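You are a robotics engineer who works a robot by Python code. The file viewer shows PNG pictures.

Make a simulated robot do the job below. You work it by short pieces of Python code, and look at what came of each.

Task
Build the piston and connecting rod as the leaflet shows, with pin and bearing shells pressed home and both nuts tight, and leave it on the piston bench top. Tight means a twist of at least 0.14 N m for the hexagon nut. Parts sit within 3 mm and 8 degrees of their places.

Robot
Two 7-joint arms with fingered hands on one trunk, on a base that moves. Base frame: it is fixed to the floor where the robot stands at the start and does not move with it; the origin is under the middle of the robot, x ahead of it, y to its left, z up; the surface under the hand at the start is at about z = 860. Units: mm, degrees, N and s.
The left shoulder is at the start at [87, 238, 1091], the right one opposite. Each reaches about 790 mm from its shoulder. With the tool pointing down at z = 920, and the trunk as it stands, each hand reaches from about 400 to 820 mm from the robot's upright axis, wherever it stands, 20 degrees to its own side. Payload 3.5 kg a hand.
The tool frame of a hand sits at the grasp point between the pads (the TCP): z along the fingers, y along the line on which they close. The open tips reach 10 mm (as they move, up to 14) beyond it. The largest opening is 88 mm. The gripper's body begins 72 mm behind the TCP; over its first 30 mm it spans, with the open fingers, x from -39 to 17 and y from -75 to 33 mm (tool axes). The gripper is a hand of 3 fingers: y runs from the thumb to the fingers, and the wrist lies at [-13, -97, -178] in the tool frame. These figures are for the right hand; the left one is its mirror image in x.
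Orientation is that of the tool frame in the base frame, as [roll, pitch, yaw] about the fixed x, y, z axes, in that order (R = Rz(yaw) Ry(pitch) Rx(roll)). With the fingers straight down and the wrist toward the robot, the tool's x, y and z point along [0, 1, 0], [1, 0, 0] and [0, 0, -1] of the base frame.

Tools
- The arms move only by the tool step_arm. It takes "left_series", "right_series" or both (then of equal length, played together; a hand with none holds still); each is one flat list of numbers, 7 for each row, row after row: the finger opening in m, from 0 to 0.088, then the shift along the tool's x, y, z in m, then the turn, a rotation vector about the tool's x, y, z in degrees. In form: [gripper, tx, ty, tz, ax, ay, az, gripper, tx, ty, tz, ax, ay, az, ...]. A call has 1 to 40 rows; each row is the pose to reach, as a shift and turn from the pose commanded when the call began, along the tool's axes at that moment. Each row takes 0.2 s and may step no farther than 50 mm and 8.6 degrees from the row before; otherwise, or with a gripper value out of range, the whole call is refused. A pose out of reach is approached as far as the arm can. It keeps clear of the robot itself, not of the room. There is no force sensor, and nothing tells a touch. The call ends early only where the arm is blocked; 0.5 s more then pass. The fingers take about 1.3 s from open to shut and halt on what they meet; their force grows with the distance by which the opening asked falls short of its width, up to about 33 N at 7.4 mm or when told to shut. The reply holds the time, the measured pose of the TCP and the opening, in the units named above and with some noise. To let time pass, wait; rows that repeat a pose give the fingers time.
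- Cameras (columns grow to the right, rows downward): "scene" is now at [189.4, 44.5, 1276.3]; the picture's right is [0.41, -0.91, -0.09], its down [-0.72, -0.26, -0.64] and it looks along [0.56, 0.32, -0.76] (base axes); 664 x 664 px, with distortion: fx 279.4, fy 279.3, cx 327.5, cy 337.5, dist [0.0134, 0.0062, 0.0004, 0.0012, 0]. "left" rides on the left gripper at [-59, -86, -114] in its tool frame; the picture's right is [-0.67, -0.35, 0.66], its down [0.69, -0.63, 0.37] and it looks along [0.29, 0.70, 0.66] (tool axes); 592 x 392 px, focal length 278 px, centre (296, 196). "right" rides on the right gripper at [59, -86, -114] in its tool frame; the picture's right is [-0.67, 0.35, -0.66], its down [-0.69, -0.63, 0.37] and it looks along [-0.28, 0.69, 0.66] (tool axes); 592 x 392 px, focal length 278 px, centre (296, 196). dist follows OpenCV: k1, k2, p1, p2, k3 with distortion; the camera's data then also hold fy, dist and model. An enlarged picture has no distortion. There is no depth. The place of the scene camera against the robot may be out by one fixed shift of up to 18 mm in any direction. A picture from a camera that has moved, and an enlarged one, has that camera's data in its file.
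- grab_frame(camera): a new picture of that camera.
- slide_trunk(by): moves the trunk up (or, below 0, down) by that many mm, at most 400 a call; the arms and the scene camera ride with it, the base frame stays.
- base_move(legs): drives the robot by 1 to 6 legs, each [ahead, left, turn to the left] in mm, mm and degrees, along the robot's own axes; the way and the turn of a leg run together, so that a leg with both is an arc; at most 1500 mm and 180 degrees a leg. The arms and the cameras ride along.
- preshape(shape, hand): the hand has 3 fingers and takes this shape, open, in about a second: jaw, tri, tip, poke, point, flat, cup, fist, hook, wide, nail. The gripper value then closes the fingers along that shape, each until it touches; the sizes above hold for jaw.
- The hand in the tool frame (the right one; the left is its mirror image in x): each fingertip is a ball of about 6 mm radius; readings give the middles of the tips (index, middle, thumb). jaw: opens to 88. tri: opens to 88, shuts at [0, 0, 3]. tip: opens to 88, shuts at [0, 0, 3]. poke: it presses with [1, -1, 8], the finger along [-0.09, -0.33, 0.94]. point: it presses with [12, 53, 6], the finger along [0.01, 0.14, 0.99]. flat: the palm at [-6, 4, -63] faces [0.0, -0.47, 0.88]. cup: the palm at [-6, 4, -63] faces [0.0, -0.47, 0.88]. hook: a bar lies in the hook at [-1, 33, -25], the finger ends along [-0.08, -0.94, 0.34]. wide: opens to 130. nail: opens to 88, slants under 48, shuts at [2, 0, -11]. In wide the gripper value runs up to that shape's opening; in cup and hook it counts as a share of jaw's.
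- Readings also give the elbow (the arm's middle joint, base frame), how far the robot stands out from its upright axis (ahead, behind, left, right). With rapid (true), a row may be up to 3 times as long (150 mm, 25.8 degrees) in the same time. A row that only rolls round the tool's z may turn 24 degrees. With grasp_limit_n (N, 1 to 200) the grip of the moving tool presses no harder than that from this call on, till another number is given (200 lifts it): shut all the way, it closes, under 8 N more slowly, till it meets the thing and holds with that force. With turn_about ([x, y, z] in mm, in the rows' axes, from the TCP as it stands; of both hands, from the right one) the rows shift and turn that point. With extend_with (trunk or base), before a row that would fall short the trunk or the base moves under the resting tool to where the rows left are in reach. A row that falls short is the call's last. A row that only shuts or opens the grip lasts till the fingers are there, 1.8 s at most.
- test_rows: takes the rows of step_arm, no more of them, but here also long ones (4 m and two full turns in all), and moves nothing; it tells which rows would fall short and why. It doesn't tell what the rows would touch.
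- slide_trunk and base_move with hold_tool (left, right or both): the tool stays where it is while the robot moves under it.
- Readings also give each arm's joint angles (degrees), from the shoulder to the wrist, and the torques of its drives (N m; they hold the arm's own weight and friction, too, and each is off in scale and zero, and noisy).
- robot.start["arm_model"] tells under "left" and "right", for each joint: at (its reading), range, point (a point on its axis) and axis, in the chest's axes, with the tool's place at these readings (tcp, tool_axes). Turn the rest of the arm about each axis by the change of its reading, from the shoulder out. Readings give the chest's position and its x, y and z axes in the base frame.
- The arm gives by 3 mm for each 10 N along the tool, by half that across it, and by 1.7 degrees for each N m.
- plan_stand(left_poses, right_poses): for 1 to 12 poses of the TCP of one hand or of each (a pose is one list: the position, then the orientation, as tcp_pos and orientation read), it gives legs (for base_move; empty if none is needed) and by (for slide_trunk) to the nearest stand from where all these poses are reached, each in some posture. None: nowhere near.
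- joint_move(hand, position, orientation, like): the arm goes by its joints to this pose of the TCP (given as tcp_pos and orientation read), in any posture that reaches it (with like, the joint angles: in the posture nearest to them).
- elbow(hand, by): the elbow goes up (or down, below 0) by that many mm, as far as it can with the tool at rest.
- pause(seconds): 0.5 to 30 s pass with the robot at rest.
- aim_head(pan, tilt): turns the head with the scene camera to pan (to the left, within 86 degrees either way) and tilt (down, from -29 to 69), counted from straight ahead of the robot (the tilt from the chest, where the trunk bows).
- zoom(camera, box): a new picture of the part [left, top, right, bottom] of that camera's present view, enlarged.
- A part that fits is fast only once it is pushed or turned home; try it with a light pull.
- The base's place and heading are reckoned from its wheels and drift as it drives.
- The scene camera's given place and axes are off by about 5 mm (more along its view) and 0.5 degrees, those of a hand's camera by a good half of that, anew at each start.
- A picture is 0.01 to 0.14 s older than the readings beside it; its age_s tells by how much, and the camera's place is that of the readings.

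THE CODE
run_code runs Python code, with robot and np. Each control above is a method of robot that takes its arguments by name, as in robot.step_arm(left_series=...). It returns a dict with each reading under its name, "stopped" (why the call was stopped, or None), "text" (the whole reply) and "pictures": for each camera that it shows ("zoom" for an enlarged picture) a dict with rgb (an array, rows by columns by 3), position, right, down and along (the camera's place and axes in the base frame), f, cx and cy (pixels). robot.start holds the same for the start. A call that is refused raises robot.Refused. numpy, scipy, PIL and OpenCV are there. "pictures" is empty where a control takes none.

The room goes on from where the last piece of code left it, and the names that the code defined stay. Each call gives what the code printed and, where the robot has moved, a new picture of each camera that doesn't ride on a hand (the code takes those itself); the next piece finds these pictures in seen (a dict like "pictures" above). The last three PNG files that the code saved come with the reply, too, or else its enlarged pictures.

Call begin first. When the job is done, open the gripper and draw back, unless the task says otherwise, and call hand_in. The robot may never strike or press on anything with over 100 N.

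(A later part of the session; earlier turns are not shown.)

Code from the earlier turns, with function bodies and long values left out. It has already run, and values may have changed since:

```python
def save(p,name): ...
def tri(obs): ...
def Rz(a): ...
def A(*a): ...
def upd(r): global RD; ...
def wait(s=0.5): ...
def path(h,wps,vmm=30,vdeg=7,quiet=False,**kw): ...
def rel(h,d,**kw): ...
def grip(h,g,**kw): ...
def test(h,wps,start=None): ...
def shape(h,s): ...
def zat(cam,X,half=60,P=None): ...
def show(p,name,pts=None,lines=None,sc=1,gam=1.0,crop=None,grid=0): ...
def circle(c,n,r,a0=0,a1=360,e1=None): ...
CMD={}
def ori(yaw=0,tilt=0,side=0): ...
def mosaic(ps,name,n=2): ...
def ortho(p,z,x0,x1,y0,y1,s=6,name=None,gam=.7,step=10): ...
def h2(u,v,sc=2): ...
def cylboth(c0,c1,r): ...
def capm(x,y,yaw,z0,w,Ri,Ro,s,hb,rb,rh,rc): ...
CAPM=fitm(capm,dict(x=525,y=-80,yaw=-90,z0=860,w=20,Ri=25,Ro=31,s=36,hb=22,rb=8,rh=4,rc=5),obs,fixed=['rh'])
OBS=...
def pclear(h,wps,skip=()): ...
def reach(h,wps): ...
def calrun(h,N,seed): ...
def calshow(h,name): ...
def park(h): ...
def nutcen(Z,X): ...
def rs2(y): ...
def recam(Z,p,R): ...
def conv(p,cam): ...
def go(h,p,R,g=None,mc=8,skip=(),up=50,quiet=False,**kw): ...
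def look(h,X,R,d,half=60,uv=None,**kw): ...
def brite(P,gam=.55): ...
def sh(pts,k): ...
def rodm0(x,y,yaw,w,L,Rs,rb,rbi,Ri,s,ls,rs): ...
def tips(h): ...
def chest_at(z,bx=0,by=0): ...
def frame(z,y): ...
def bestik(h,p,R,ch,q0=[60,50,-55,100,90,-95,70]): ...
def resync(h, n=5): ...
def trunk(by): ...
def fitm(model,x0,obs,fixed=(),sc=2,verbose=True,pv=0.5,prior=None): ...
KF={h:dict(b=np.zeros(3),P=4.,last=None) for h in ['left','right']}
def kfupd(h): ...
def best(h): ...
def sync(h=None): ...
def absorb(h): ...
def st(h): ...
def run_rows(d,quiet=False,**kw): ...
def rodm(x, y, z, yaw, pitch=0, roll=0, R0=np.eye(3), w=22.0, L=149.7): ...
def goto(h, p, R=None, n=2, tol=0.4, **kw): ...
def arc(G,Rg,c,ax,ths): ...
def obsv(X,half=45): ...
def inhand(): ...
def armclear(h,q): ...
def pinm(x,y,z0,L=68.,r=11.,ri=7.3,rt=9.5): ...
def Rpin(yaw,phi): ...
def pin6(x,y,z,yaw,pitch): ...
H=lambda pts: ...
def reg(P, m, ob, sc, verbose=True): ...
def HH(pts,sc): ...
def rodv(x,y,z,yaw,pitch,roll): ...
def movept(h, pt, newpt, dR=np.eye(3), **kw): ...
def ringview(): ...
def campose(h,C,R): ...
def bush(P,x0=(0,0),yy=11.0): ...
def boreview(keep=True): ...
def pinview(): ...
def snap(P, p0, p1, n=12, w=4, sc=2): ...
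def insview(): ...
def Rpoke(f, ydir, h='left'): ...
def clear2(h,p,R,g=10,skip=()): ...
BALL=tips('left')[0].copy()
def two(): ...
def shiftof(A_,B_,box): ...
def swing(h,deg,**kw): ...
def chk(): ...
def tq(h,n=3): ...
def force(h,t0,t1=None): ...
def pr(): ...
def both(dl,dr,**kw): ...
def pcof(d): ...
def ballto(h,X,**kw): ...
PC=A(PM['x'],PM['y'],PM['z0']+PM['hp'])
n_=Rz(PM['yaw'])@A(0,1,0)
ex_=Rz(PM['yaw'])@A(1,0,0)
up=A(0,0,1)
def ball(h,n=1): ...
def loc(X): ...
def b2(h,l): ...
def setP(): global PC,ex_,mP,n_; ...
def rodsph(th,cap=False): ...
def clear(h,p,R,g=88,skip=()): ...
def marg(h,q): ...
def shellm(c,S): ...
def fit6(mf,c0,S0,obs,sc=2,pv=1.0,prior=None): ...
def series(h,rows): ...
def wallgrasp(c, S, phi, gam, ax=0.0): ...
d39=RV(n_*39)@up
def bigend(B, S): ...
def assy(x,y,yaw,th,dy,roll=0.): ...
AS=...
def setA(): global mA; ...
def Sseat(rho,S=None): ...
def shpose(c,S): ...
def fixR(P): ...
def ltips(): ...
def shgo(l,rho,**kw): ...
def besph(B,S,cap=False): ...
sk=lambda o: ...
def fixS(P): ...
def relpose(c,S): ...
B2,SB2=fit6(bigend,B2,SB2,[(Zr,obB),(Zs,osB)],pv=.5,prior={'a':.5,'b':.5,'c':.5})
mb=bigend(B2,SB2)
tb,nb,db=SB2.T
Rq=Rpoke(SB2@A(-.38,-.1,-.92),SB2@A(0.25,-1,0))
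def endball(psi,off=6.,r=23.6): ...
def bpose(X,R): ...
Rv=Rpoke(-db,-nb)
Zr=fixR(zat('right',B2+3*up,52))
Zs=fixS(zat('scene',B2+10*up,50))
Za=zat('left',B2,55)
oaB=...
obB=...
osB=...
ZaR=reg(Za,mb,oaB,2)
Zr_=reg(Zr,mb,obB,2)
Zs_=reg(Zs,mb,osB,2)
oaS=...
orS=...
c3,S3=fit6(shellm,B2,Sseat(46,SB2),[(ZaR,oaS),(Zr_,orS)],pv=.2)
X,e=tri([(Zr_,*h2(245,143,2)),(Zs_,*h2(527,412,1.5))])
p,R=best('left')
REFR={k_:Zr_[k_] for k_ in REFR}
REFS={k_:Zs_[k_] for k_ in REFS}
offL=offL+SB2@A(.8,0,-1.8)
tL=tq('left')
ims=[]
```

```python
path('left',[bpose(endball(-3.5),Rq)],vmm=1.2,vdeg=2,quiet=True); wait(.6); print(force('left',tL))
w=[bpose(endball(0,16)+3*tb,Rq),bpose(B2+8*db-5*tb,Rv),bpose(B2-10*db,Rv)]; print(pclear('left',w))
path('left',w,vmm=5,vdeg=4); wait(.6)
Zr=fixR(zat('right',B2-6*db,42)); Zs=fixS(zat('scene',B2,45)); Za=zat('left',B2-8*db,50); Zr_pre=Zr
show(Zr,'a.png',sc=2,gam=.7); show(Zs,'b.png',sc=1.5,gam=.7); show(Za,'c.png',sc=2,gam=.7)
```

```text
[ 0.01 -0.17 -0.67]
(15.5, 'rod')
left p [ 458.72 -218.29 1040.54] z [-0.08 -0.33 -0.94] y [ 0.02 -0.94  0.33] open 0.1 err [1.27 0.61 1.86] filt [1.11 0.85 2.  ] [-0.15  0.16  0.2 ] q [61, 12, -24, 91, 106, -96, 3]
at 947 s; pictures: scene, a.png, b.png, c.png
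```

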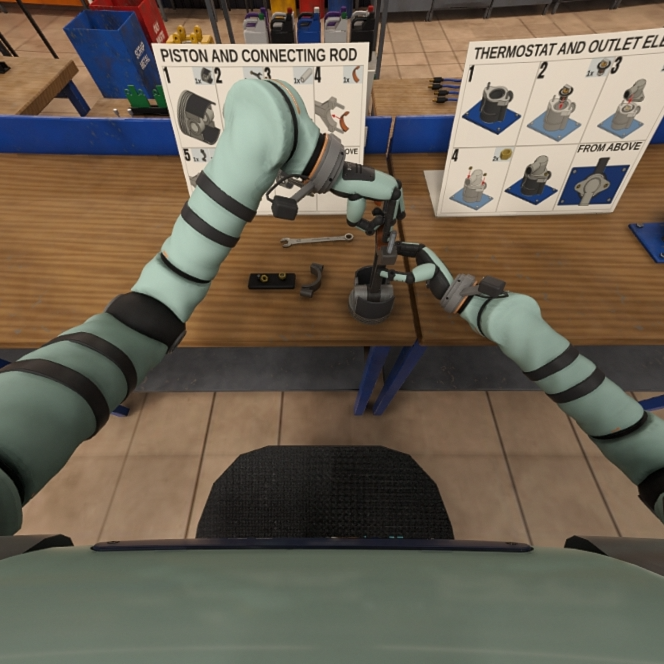

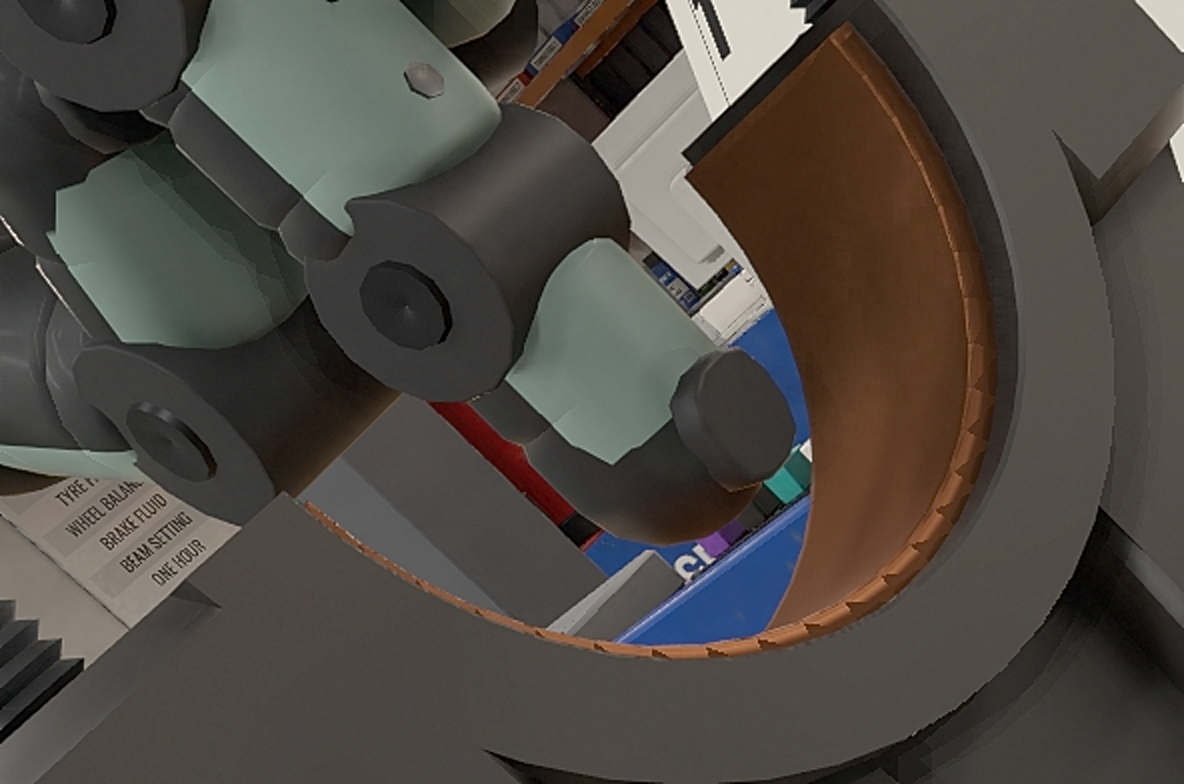

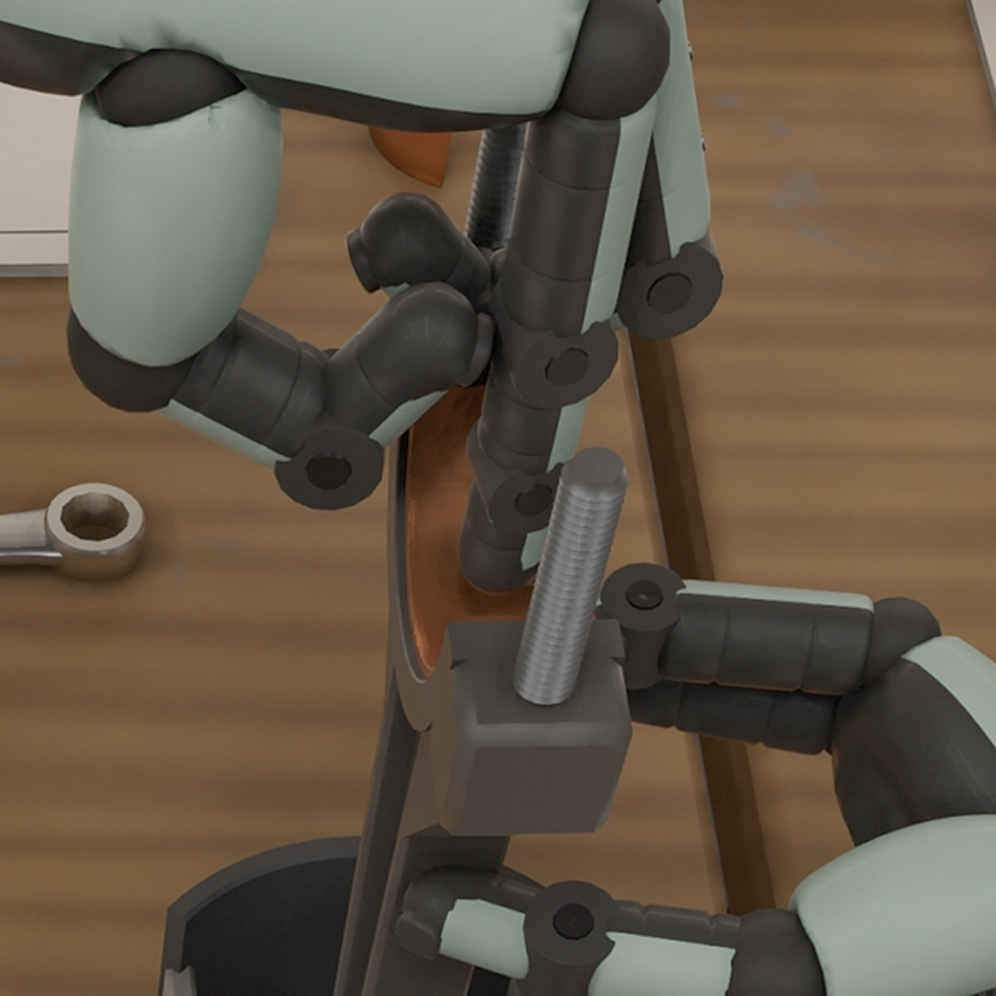

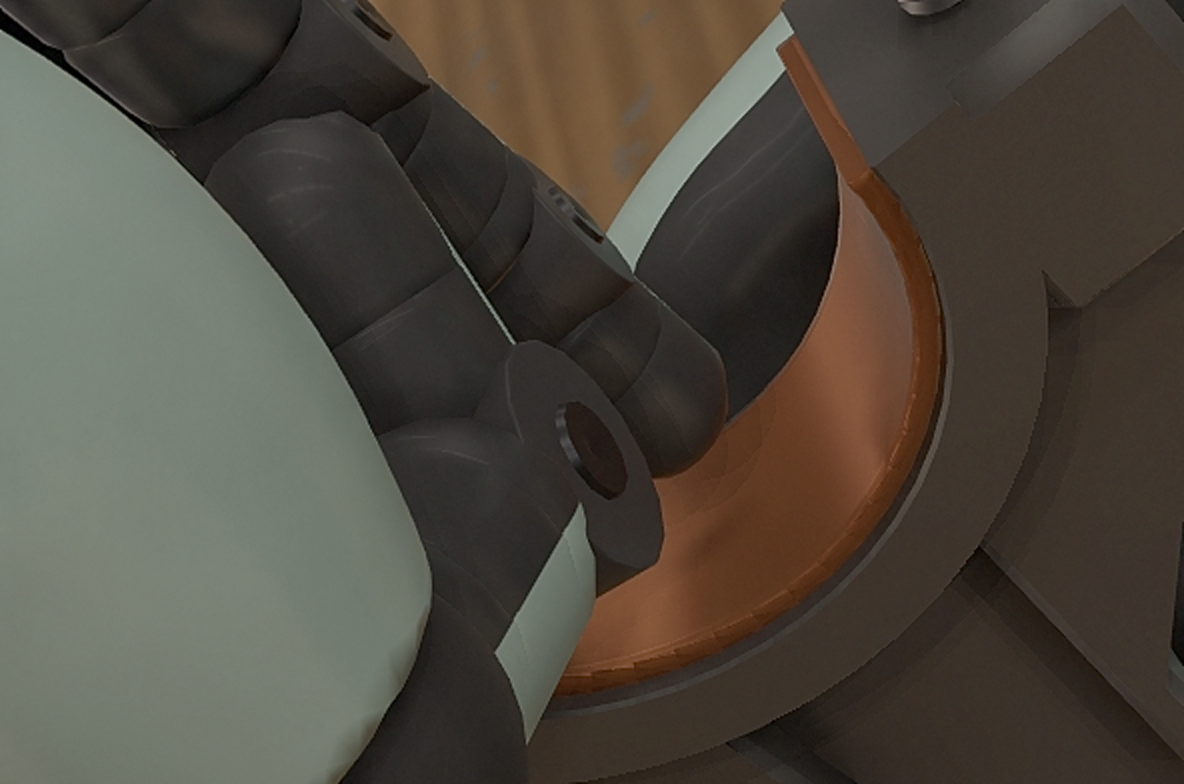

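```python
path('left',[bpose(B2-16*db,Rv)],vmm=3,quiet=True); tL=tq('left'); ims=[]
for i in range(9):
    rel('left',-1.3*db+.15*nb,quiet=True); wait(.5); f=force('left',tL); print(f,tips('left')[0]); 
    if i%2==0: ims.append(fixR(zat('right',B2-6*db,42)))
    if -f[2]>17: break
ims.append(fixR(zat('right',B2-6*db,42))); mosaic(ims,'a.png')
```

```text
[ 0.   -0.15 -0.77] [-1.9  0.5  3.4]
[-0.15  1.02 -3.61] [-2.3  1.5  2.6]
[ 0.11  0.95 -6.26] [-2.3  1.5  2.6]
[-0.07  1.12 -8.65] [-2.3  1.5  2.6]
[ -0.14   1.32 -11.22] [-2.3  1.5  2.6]
[  1.56   0.91 -15.63] [-1.6  0.7  2.5]
[  0.73   2.63 -17.38] [-1.6  0.7  2.5]
at 956 s; pictures: scene, a.png
```

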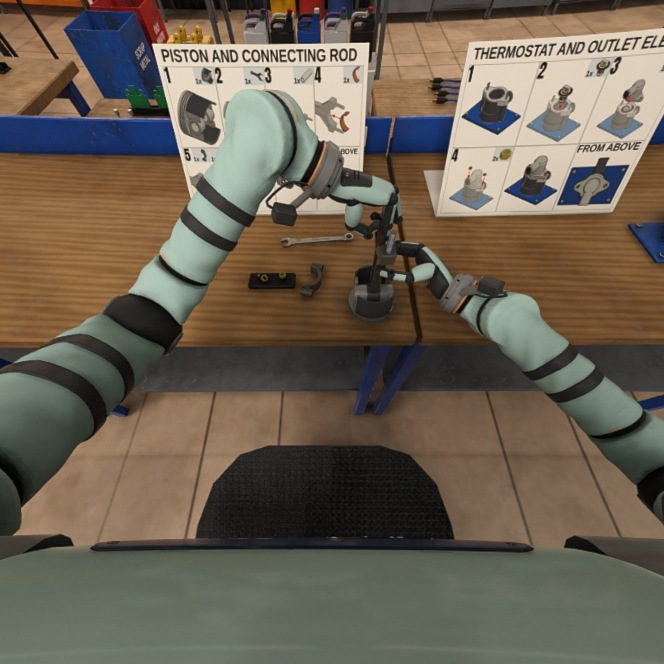

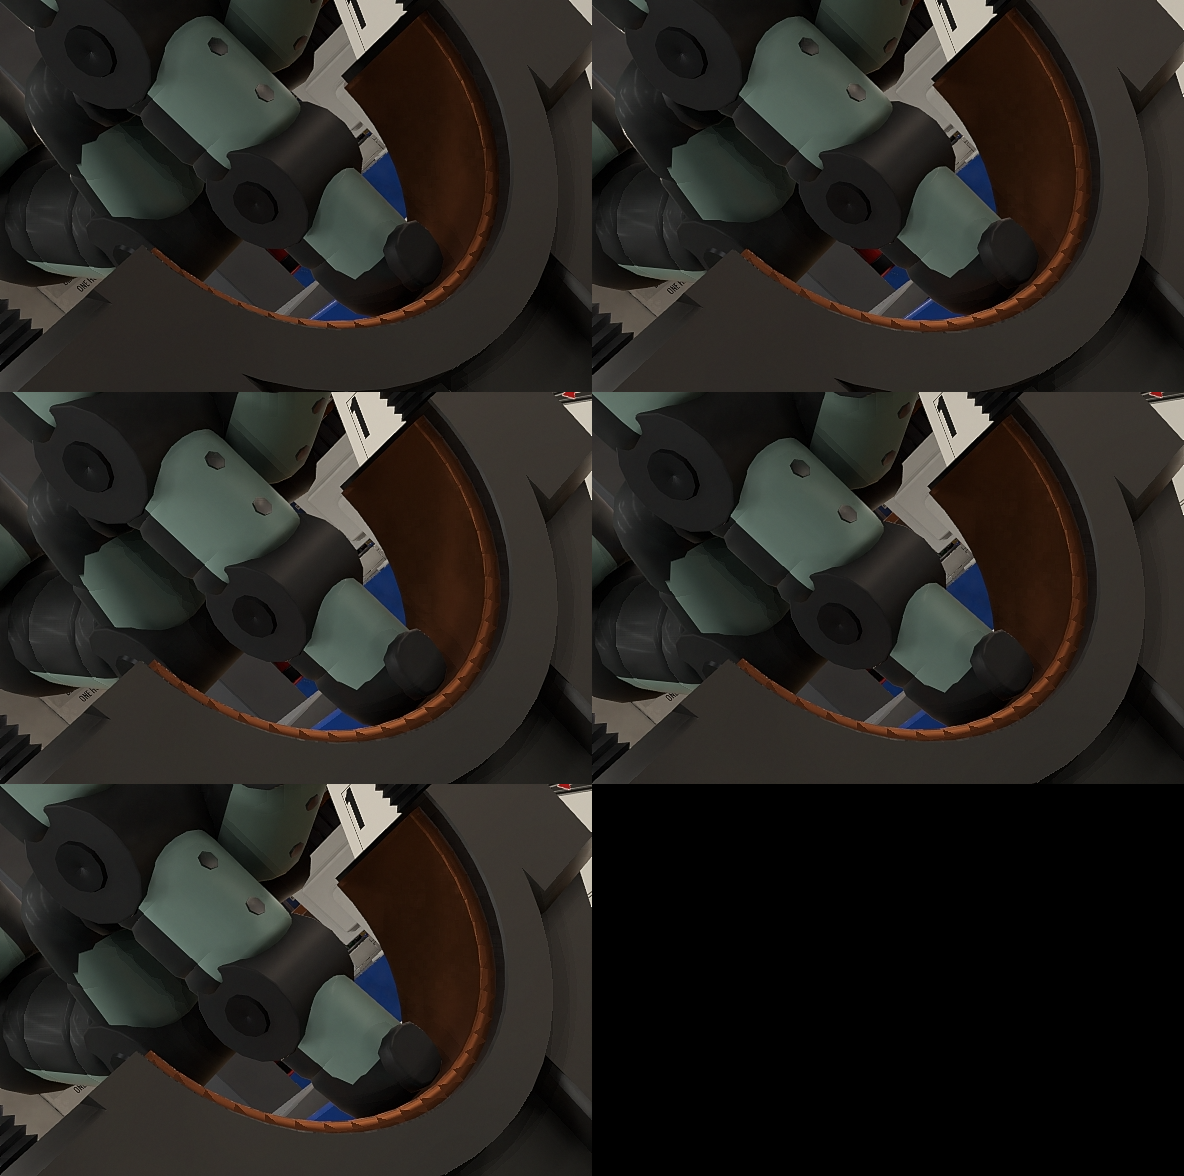

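```python
for i in range(3): rel('left',3*db-.3*nb,quiet=True)
path('left',[bpose(B2+5*db+3*nb,Rv)],vmm=6,quiet=True); wait(.6)
Zr=fixR(zat('right',B2-6*db,42)); Za=zat('left',B2-8*db,45); Zs=zat('scene',B2-60*db,130)
show(Zr,'a.png',sc=2,gam=.7); show(Za,'b.png',sc=2,gam=.7); show(Zs,'c.png',sc=1.2,gam=.7); print(tips('right'),RD['right_opening'])
```

```text
[[  6.7  16.9   3.4]
 [ -8.7  16.2   3.3]
 [  0.9 -18.    2.1]] 21.2
at 959 s; pictures: scene, a.png, b.png, c.png
```

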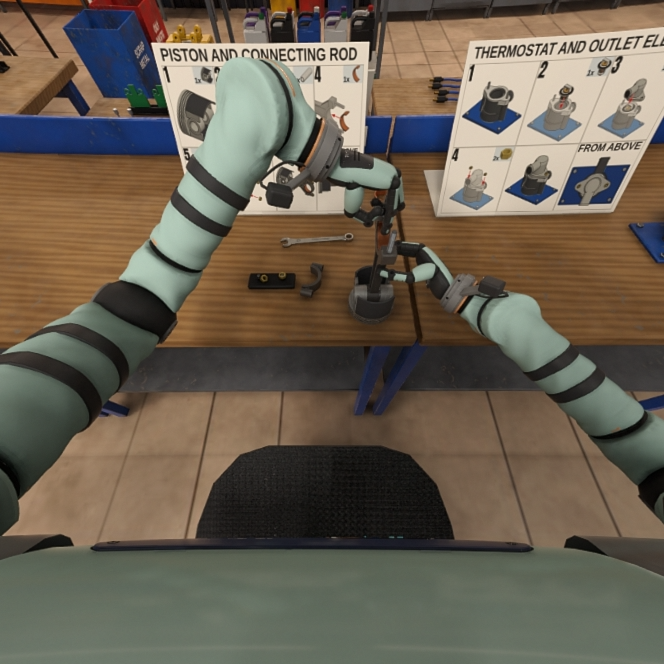

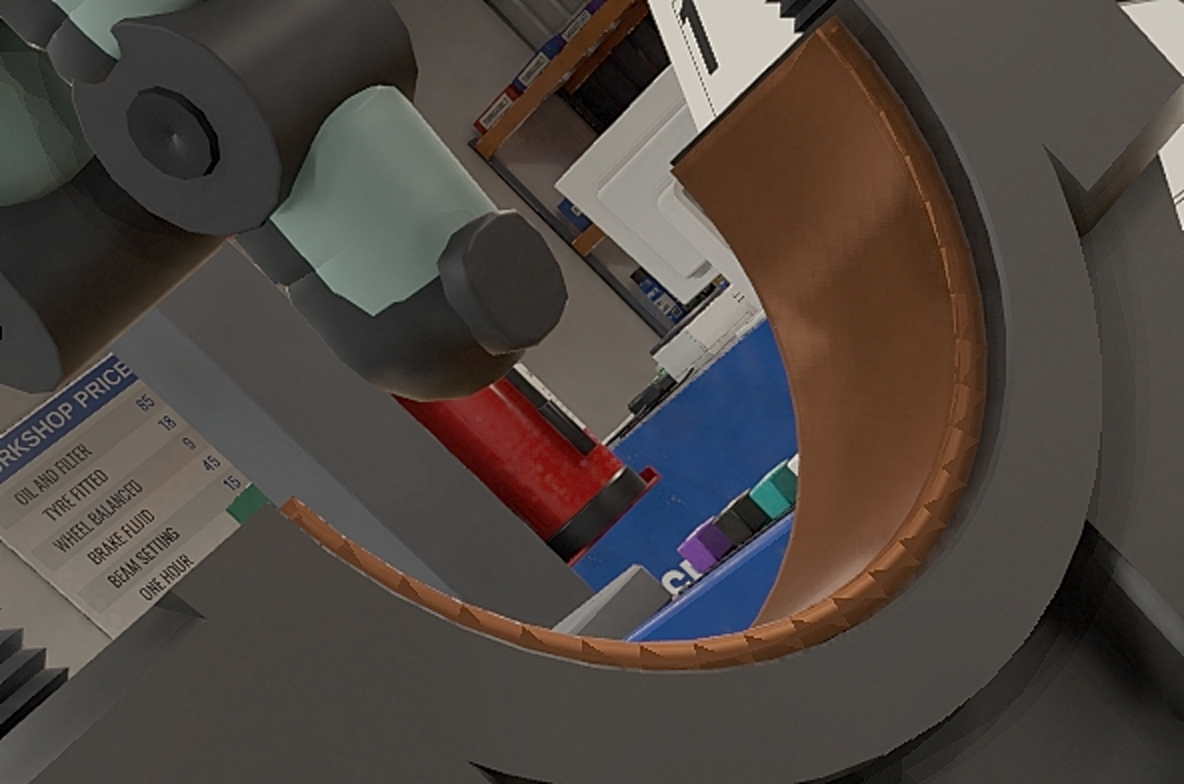

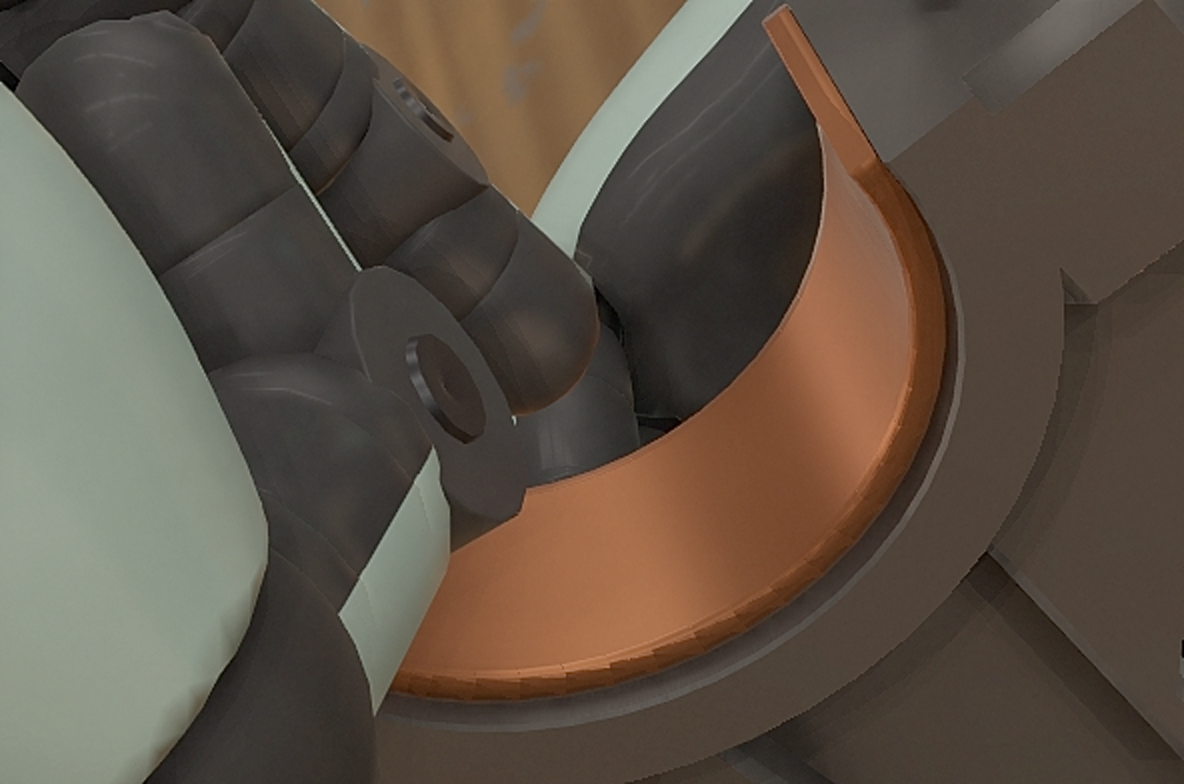

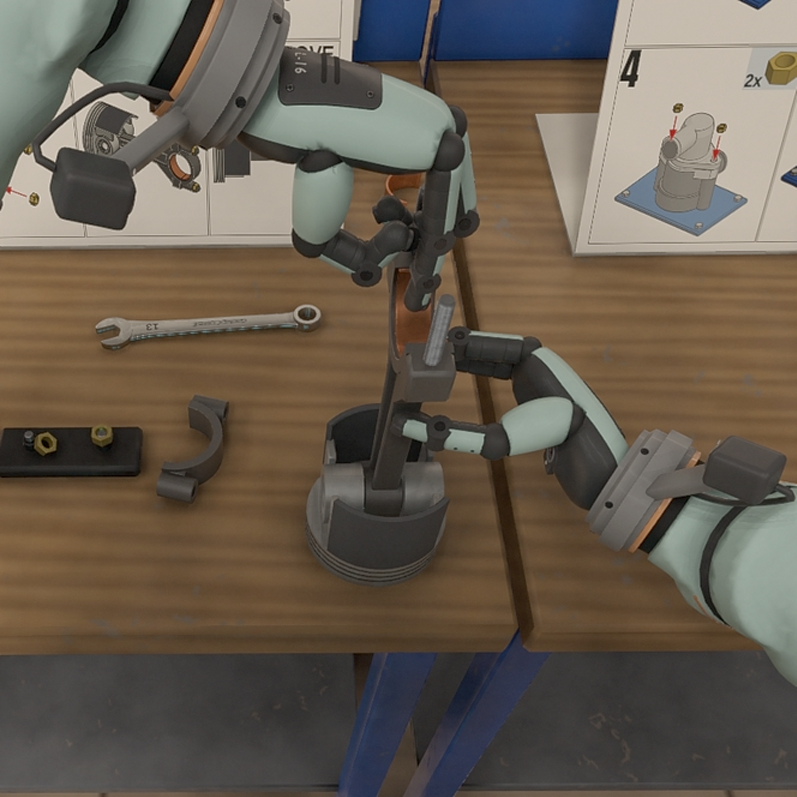

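```python
path('left',[(CMD['left'][0]+A(0,5,50),None,None),(A(480,-60,1080),ori(-100),None)],quiet=True)
Zr2=zat('right',PC,50); Zb=zat('right',B2,75); show(Zr2,'a.png',sc=2,gam=.7)
print(B2,PC,SB2[:,2],best('right'))
th_now=np.degrees(np.arcsin((B2-PC)@ex_/149.7)); print(th_now)
```

```text
[ 456.43 -219.44 1048.45] [ 461.04 -218.31  899.29] [-0.01  0.    1.  ] (array([ 457.45, -222.02,  985.58]), array([[-0.04,  1.  ,  0.02],
       [ 0.01, -0.02,  1.  ],
       [ 1.  ,  0.04, -0.01]]))
-1.7666755941271302
at 961 s; pictures: scene, a.png
```

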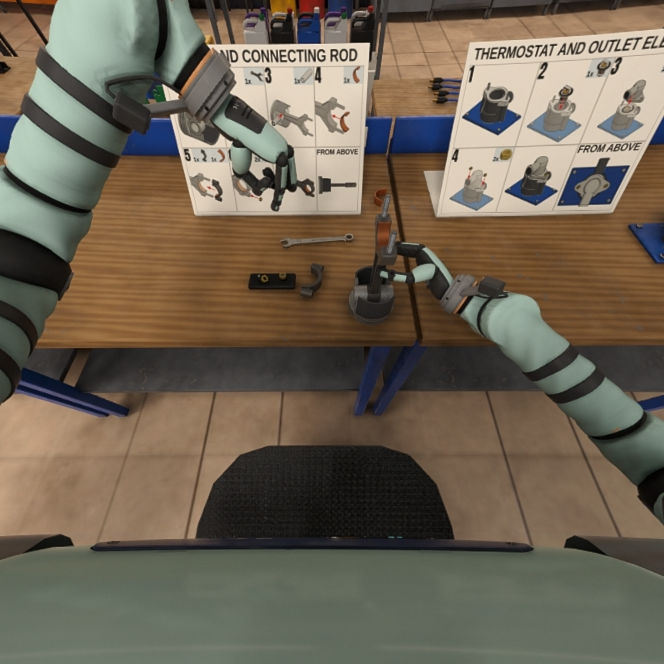

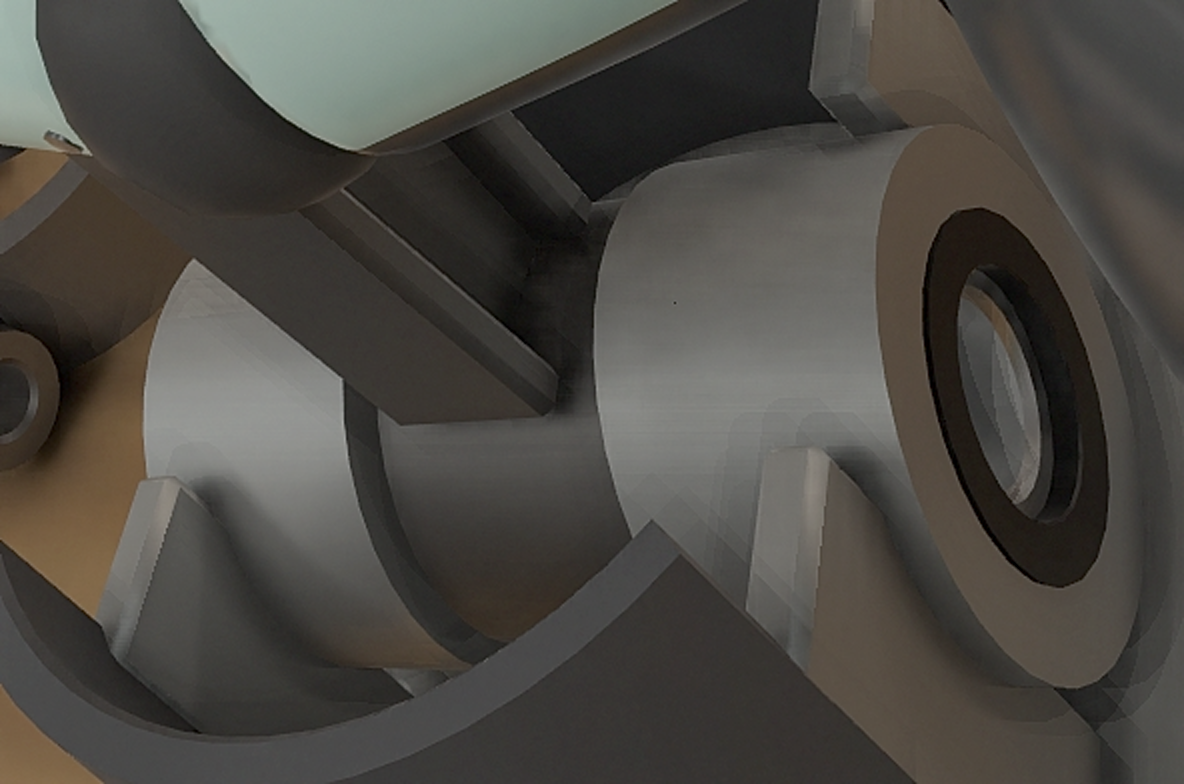

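```python
swing('right',40.0); wait(.5); print(tips('right'))
grip('right',42); rel('right',-60*n_,vmm=15,quiet=True)
AS['th']=39.2; setA()
shape('left','jaw'); grip('left',20)
Zs=zat('scene',A(810,-265,868),45); show(Zs,'a.png',sc=1.5,gam=.8); save(zat('scene',PC+70*d39,110),'b.png')
ortho(Zs,877.5,775,845,-305,-230,s=10,name='c.png')
```

```text
right p [ 514.36 -221.77  967.62] z [ 0.01  1.   -0.02] y [ 0.79 -0.01 -0.62] open 21.2 err [-0.58  0.66 -1.01] filt [-0.76  0.51 -0.98] [ 0.33  0.18 -0.15] q [38, 56, -40, 106, 98, -31, 99]
[[  5.2  16.3   3.5]
 [ -8.1  16.1   2.2]
 [  0.3 -16.5   2.1]]
right p [ 514.52 -221.57  967.8 ] z [ 0.    1.   -0.01] y [ 0.79 -0.01 -0.61] open 40.6 err [-0.43  0.93 -0.61] filt [-0.6   0.71 -0.8 ] [ 0.39 -0.12  0.13] q [38, 56, -40, 106, 98, -31, 99]
left p [ 479.92  -58.84 1081.77] z [-0.  0. -1.] y [-0.17 -0.99 -0.  ] open 19.5 err [-0.73  0.71  2.  ] filt [-0.08  1.16  1.77] [0.12 0.08 0.1 ] q [71, 36, -28, 90, 136, -120, 4]
at 972 s; pictures: scene, a.png, b.png, c.png
```

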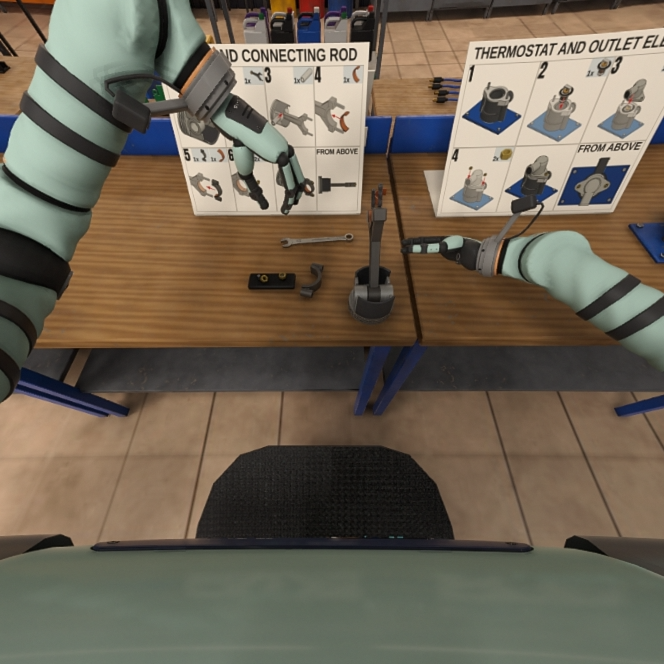

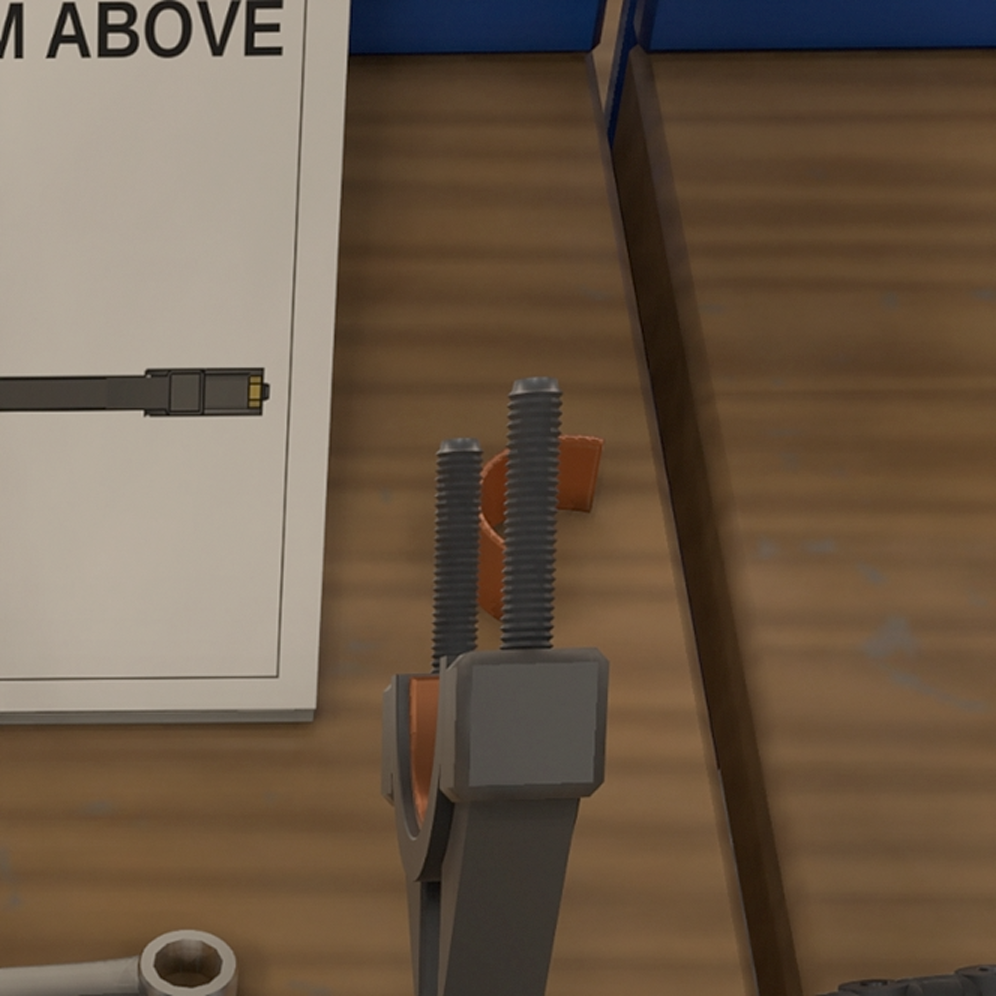

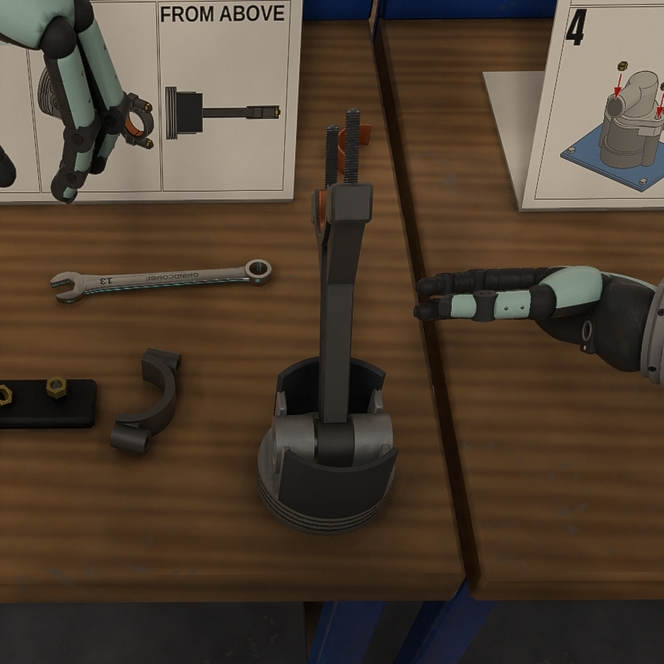

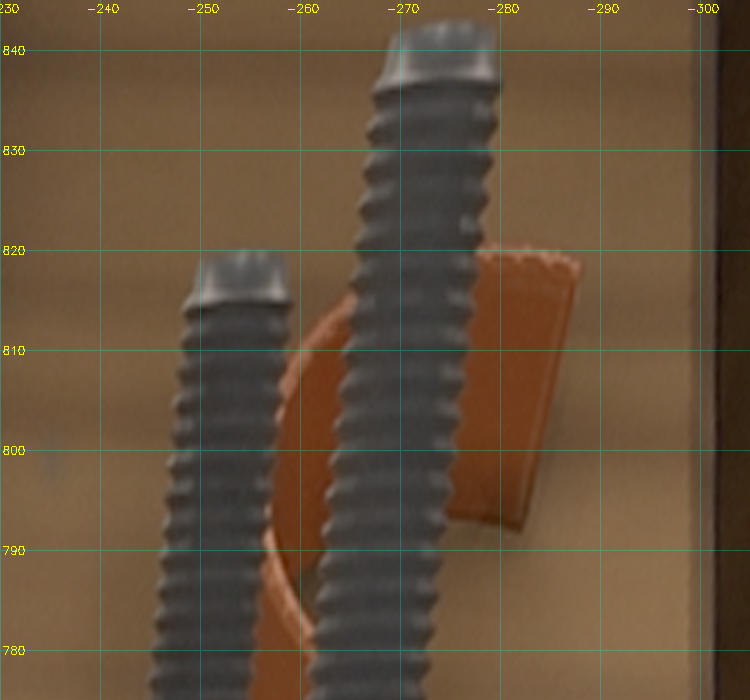

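```python
CAPM.update(x=524.4,y=-86.9); mc_=capm(**CAPM); cC=A(CAPM['x'],CAPM['y'],870.5); eC=Rz(CAPM['yaw'])@A(1,0,0)
go('left',cC+28*eC+A(0,-15,55),ori(-107),24); wait(.6); Z1=zat('left',cC+12*eC,55)
show(Z1,'a.png',sc=2,gam=.65)
```

```text
left p [ 518.57 -127.08  926.29] z [ 0.  0. -1.] y [-0.29 -0.96 -0.  ] open 23.7 err [2.47 1.67 0.7 ] filt [2.25 1.62 0.79] [ 0.  -0.   0.2] q [63, 16, -28, 69, 112, -113, -23]
at 974 s; pictures: scene, a.png
```

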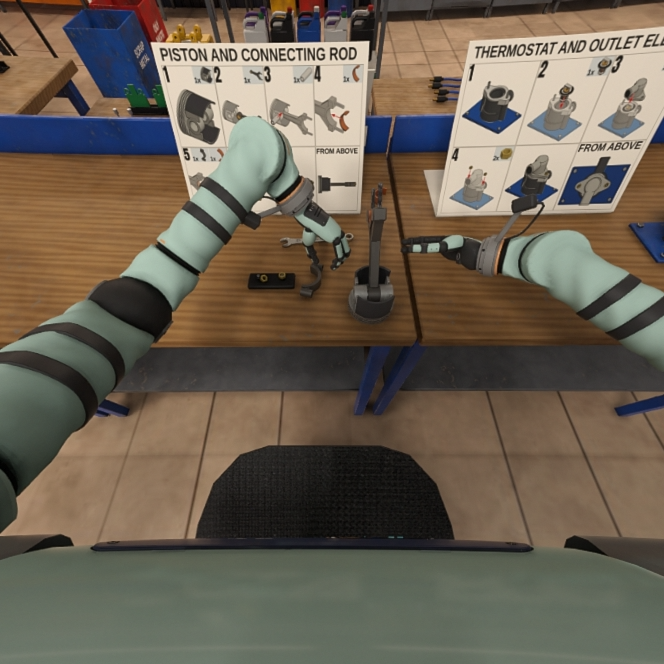

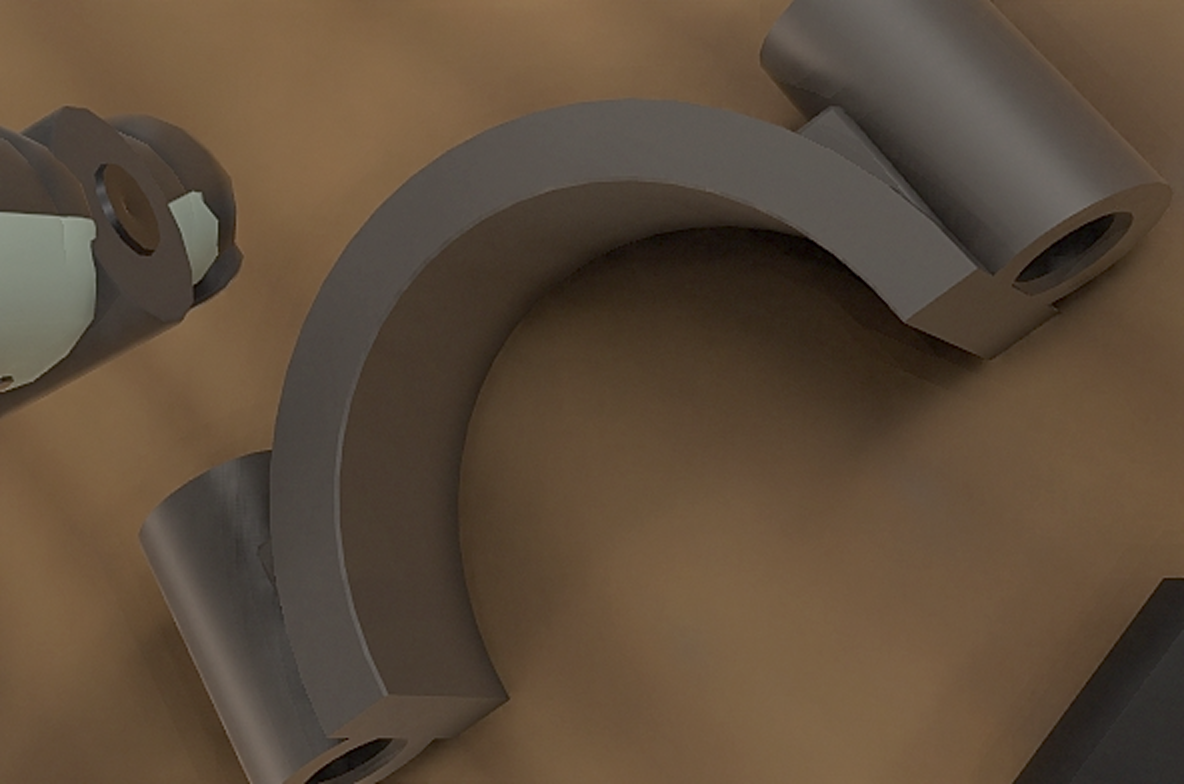

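```python
def cap6(c,S,w=22.,Ri=25.1,Ro=31.4):
    e,t,a=S.T; d={}
    for n,z in [('b',-w/2),('t',w/2)]:
        d[n+'o']=circle(c+z*a,a,Ro,-90,90,e); d[n+'i']=circle(c+z*a,a,Ri,-90,90,e)
        for k,i in [('0',0),('1',-1)]: d[n+'o'+k]=d[n+'o'][i]; d[n+'i'+k]=d[n+'i'][i]
    for k,sg in [('0',-1),('1',1)]:
        b0=c+sg*36*t; d['B'+k]=circle(b0+23*e,e,8.65); d['C'+k]=circle(b0+23*e,e,5.2); d['S'+k]=cylboth(b0,b0+23*e,8.65); d['F'+k]=circle(b0,e,8.65); d['E'+k]=circle(b0,e,5.2); d['f'+k]=b0; d['h'+k]=b0+23*e
    return d
o1=[('ti0',[(906,322)]),('bi0',[(989,360)]),('ti1',[(387,695)]),('bi1',[(510,698)]),('ti',[(337,500),(380,335),(480,225),(620,180),(780,215)]),('to',[(272,470),(310,305),(420,170),(630,98),(780,130)]),('bi',[(459,500),(490,360),(590,260),(730,226)])]
cC,SC=fit6(cap6,cC,np.array([eC,np.cross(up,eC),up]).T,[(Z1,o1)],prior={'z':.5,'a':.3,'b':.3}); print(cC,SC)
yawC=np.degrees(np.arctan2(SC[1,0],SC[0,0])); Rg=ori(yawC); eC=Rg[:,1]
pg=A(cC[0],cC[1],871)+28*eC-Rg@A(1.2,0,3)
path('left',[(pg+A(0,0,25)-KF['left']['b'],Rg,20),(pg-KF['left']['b'],Rg,20)],vmm=10); wait(.5)
Z2=zat('left',cC+12*eC,55); m=cap6(cC,SC); show(Z2,'a.png',sc=2,gam=.65,lines=[m['ti'],m['to']]); save(zat('scene',cC+15*eC,45),'b.png')
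```

```text
x=-0.26(0.06), y=-0.06(0.11), z=-0.47(0.26), a=0.27(0.19), b=-0.43(0.18), c=-0.13(0.14)
rms [('ti0', 0.04), ('bi0', 0.12), ('ti1', 0.02), ('bi1', 0.01), ('ti', 0.31), ('to', 0.17), ('bi', 0.17)] views []
[524.14 -86.96 870.03] [[-0.29  0.96 -0.  ]
 [-0.96 -0.29  0.01]
 [ 0.01  0.    1.  ]]
left p [ 513.93 -113.86  874.22] z [-0.  0. -1.] y [-0.29 -0.96  0.  ] open 20.5 err [0.77 0.98 1.35] filt [1.48 1.34 1.17] [0.03 0.1  0.32] q [57, 15, -27, 68, 107, -110, -30]
at 977 s; pictures: scene, a.png, b.png
```

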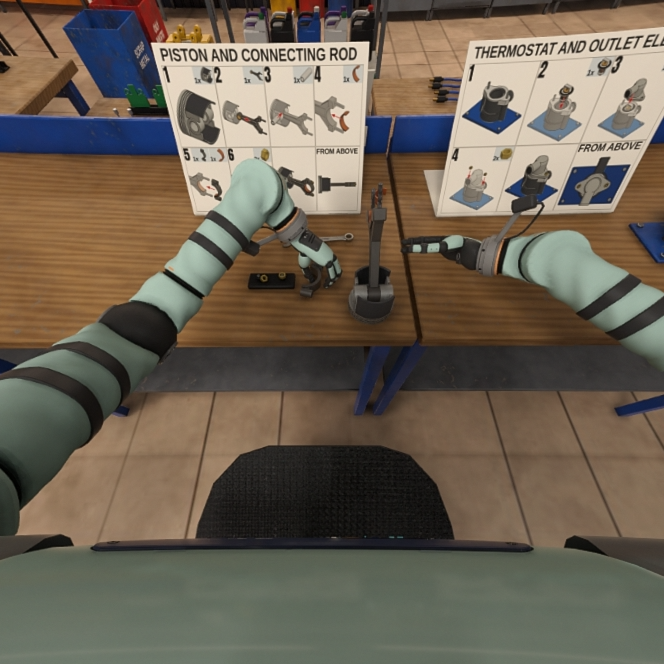

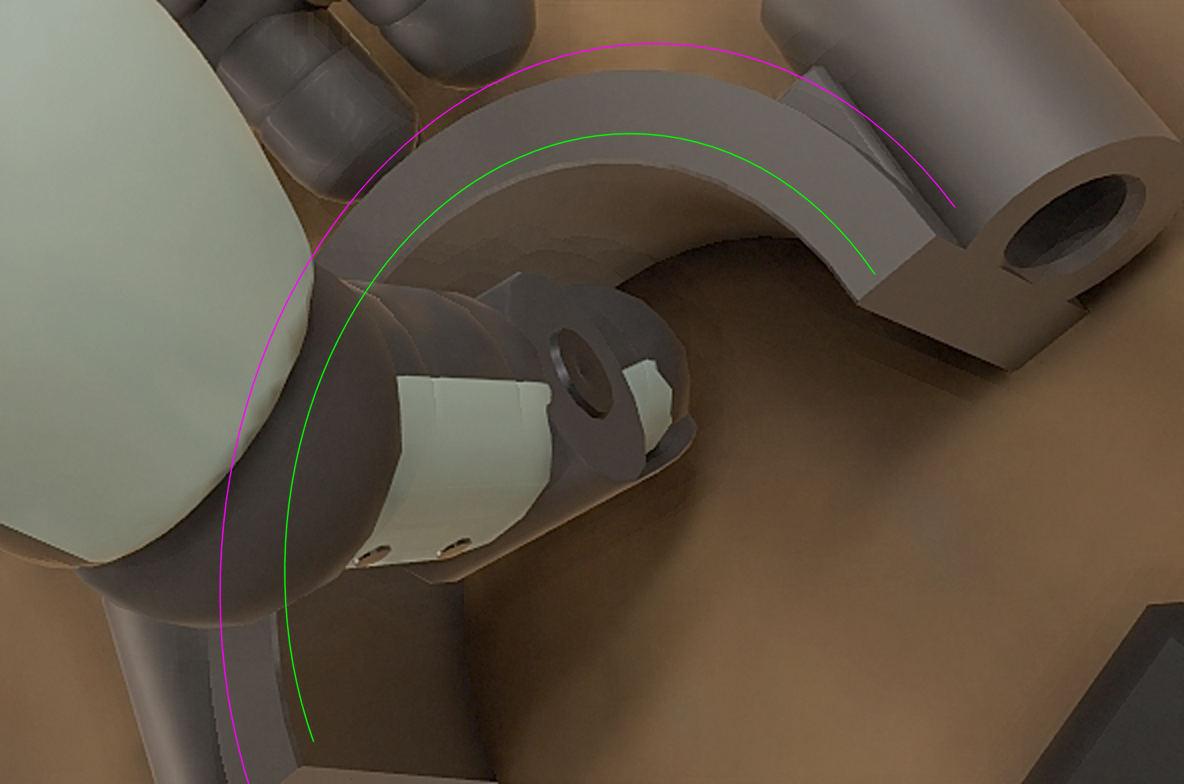

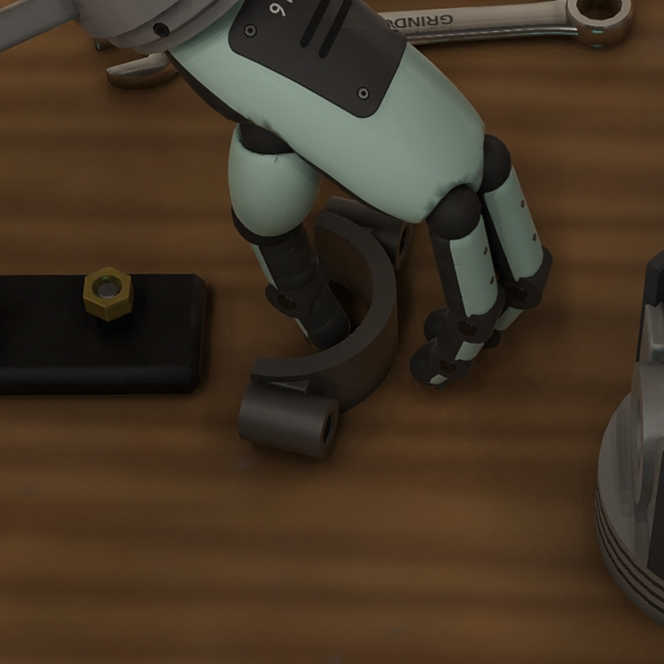

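```python
rel('left',-1.5*eC,quiet=True); grip('left',0,grasp_limit_n=10); wait(.5); print(RD['left_opening'],tips('left'))
I0=zat('left',cC+12*eC,55)
p0,R0=CMD['left']; cc=cC.copy(); cT=A(457,-88,cC[2])
w=[(p0+A(0,0,7),R0,None),(p0+cT-cc+A(0,0,7),R0,None)]+arc(p0+cT-cc+A(0,0,7),R0,cT,up,np.linspace(0,90,13)[1:])
print(test('left',w)[:100],pclear('left',w,skip=('cap',)))
path('left',w,vmm=10,vdeg=6); wait(.5); print(RD['left_opening'],tips('left'))
p,R=best('left'); I1=zat('left',p-16*R[:,1]+3*R[:,2],55)
rel('left',A(0,0,-7),vmm=3,quiet=True); grip('left',20); rel('left',A(0,0,45),quiet=True); wait(.5)
OBS['cap']=('cyl',cT[0]+5,cT[1],48,882)
I2=zat('left',cT,65); mosaic([I0,I1,I2],'a.png')
```

```text
left p [ 513.25 -112.85  874.41] z [-0.  0. -1.] y [-0.29 -0.96 -0.  ] open 3.5 err [-0.26  0.77  1.35] filt [0.37 0.91 1.36] [0.12 0.07 0.32] q [57, 15, -27, 68, 107, -110, -30]
2.4 [[-4.7  4.8  3.3]
 [10.   5.3  3.5]
 [ 0.4 -8.   1.7]]
every row is in reach
left fingertips at the last pose, as now bent (base frame): [[480.0, 215.0, 87 (3.8, 'piston')
left p [483.62 -98.86 882.27] z [-0.  0. -1.] y [ 0.96 -0.29 -0.  ] open 0.8 err [-0.33  0.25  2.45] filt [-0.19  0.39  2.22] [0.15 0.16 0.32] q [38, 12, -32, 108, 47, -113, 68]
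0.8 [[-4.7  4.8  3.3]
 [ 9.   4.9  3.3]
 [ 0.4 -8.   1.7]]
left p [484.97 -98.37 875.53] z [-0.  0. -1.] y [ 0.96 -0.29 -0.  ] open 17.6 err [2.13 0.92 2.55] filt [1.17 0.88 2.48] [0.15 0.16 0.22] q [37, 12, -32, 107, 46, -111, 67]
at 990 s; pictures: scene, a.png
```

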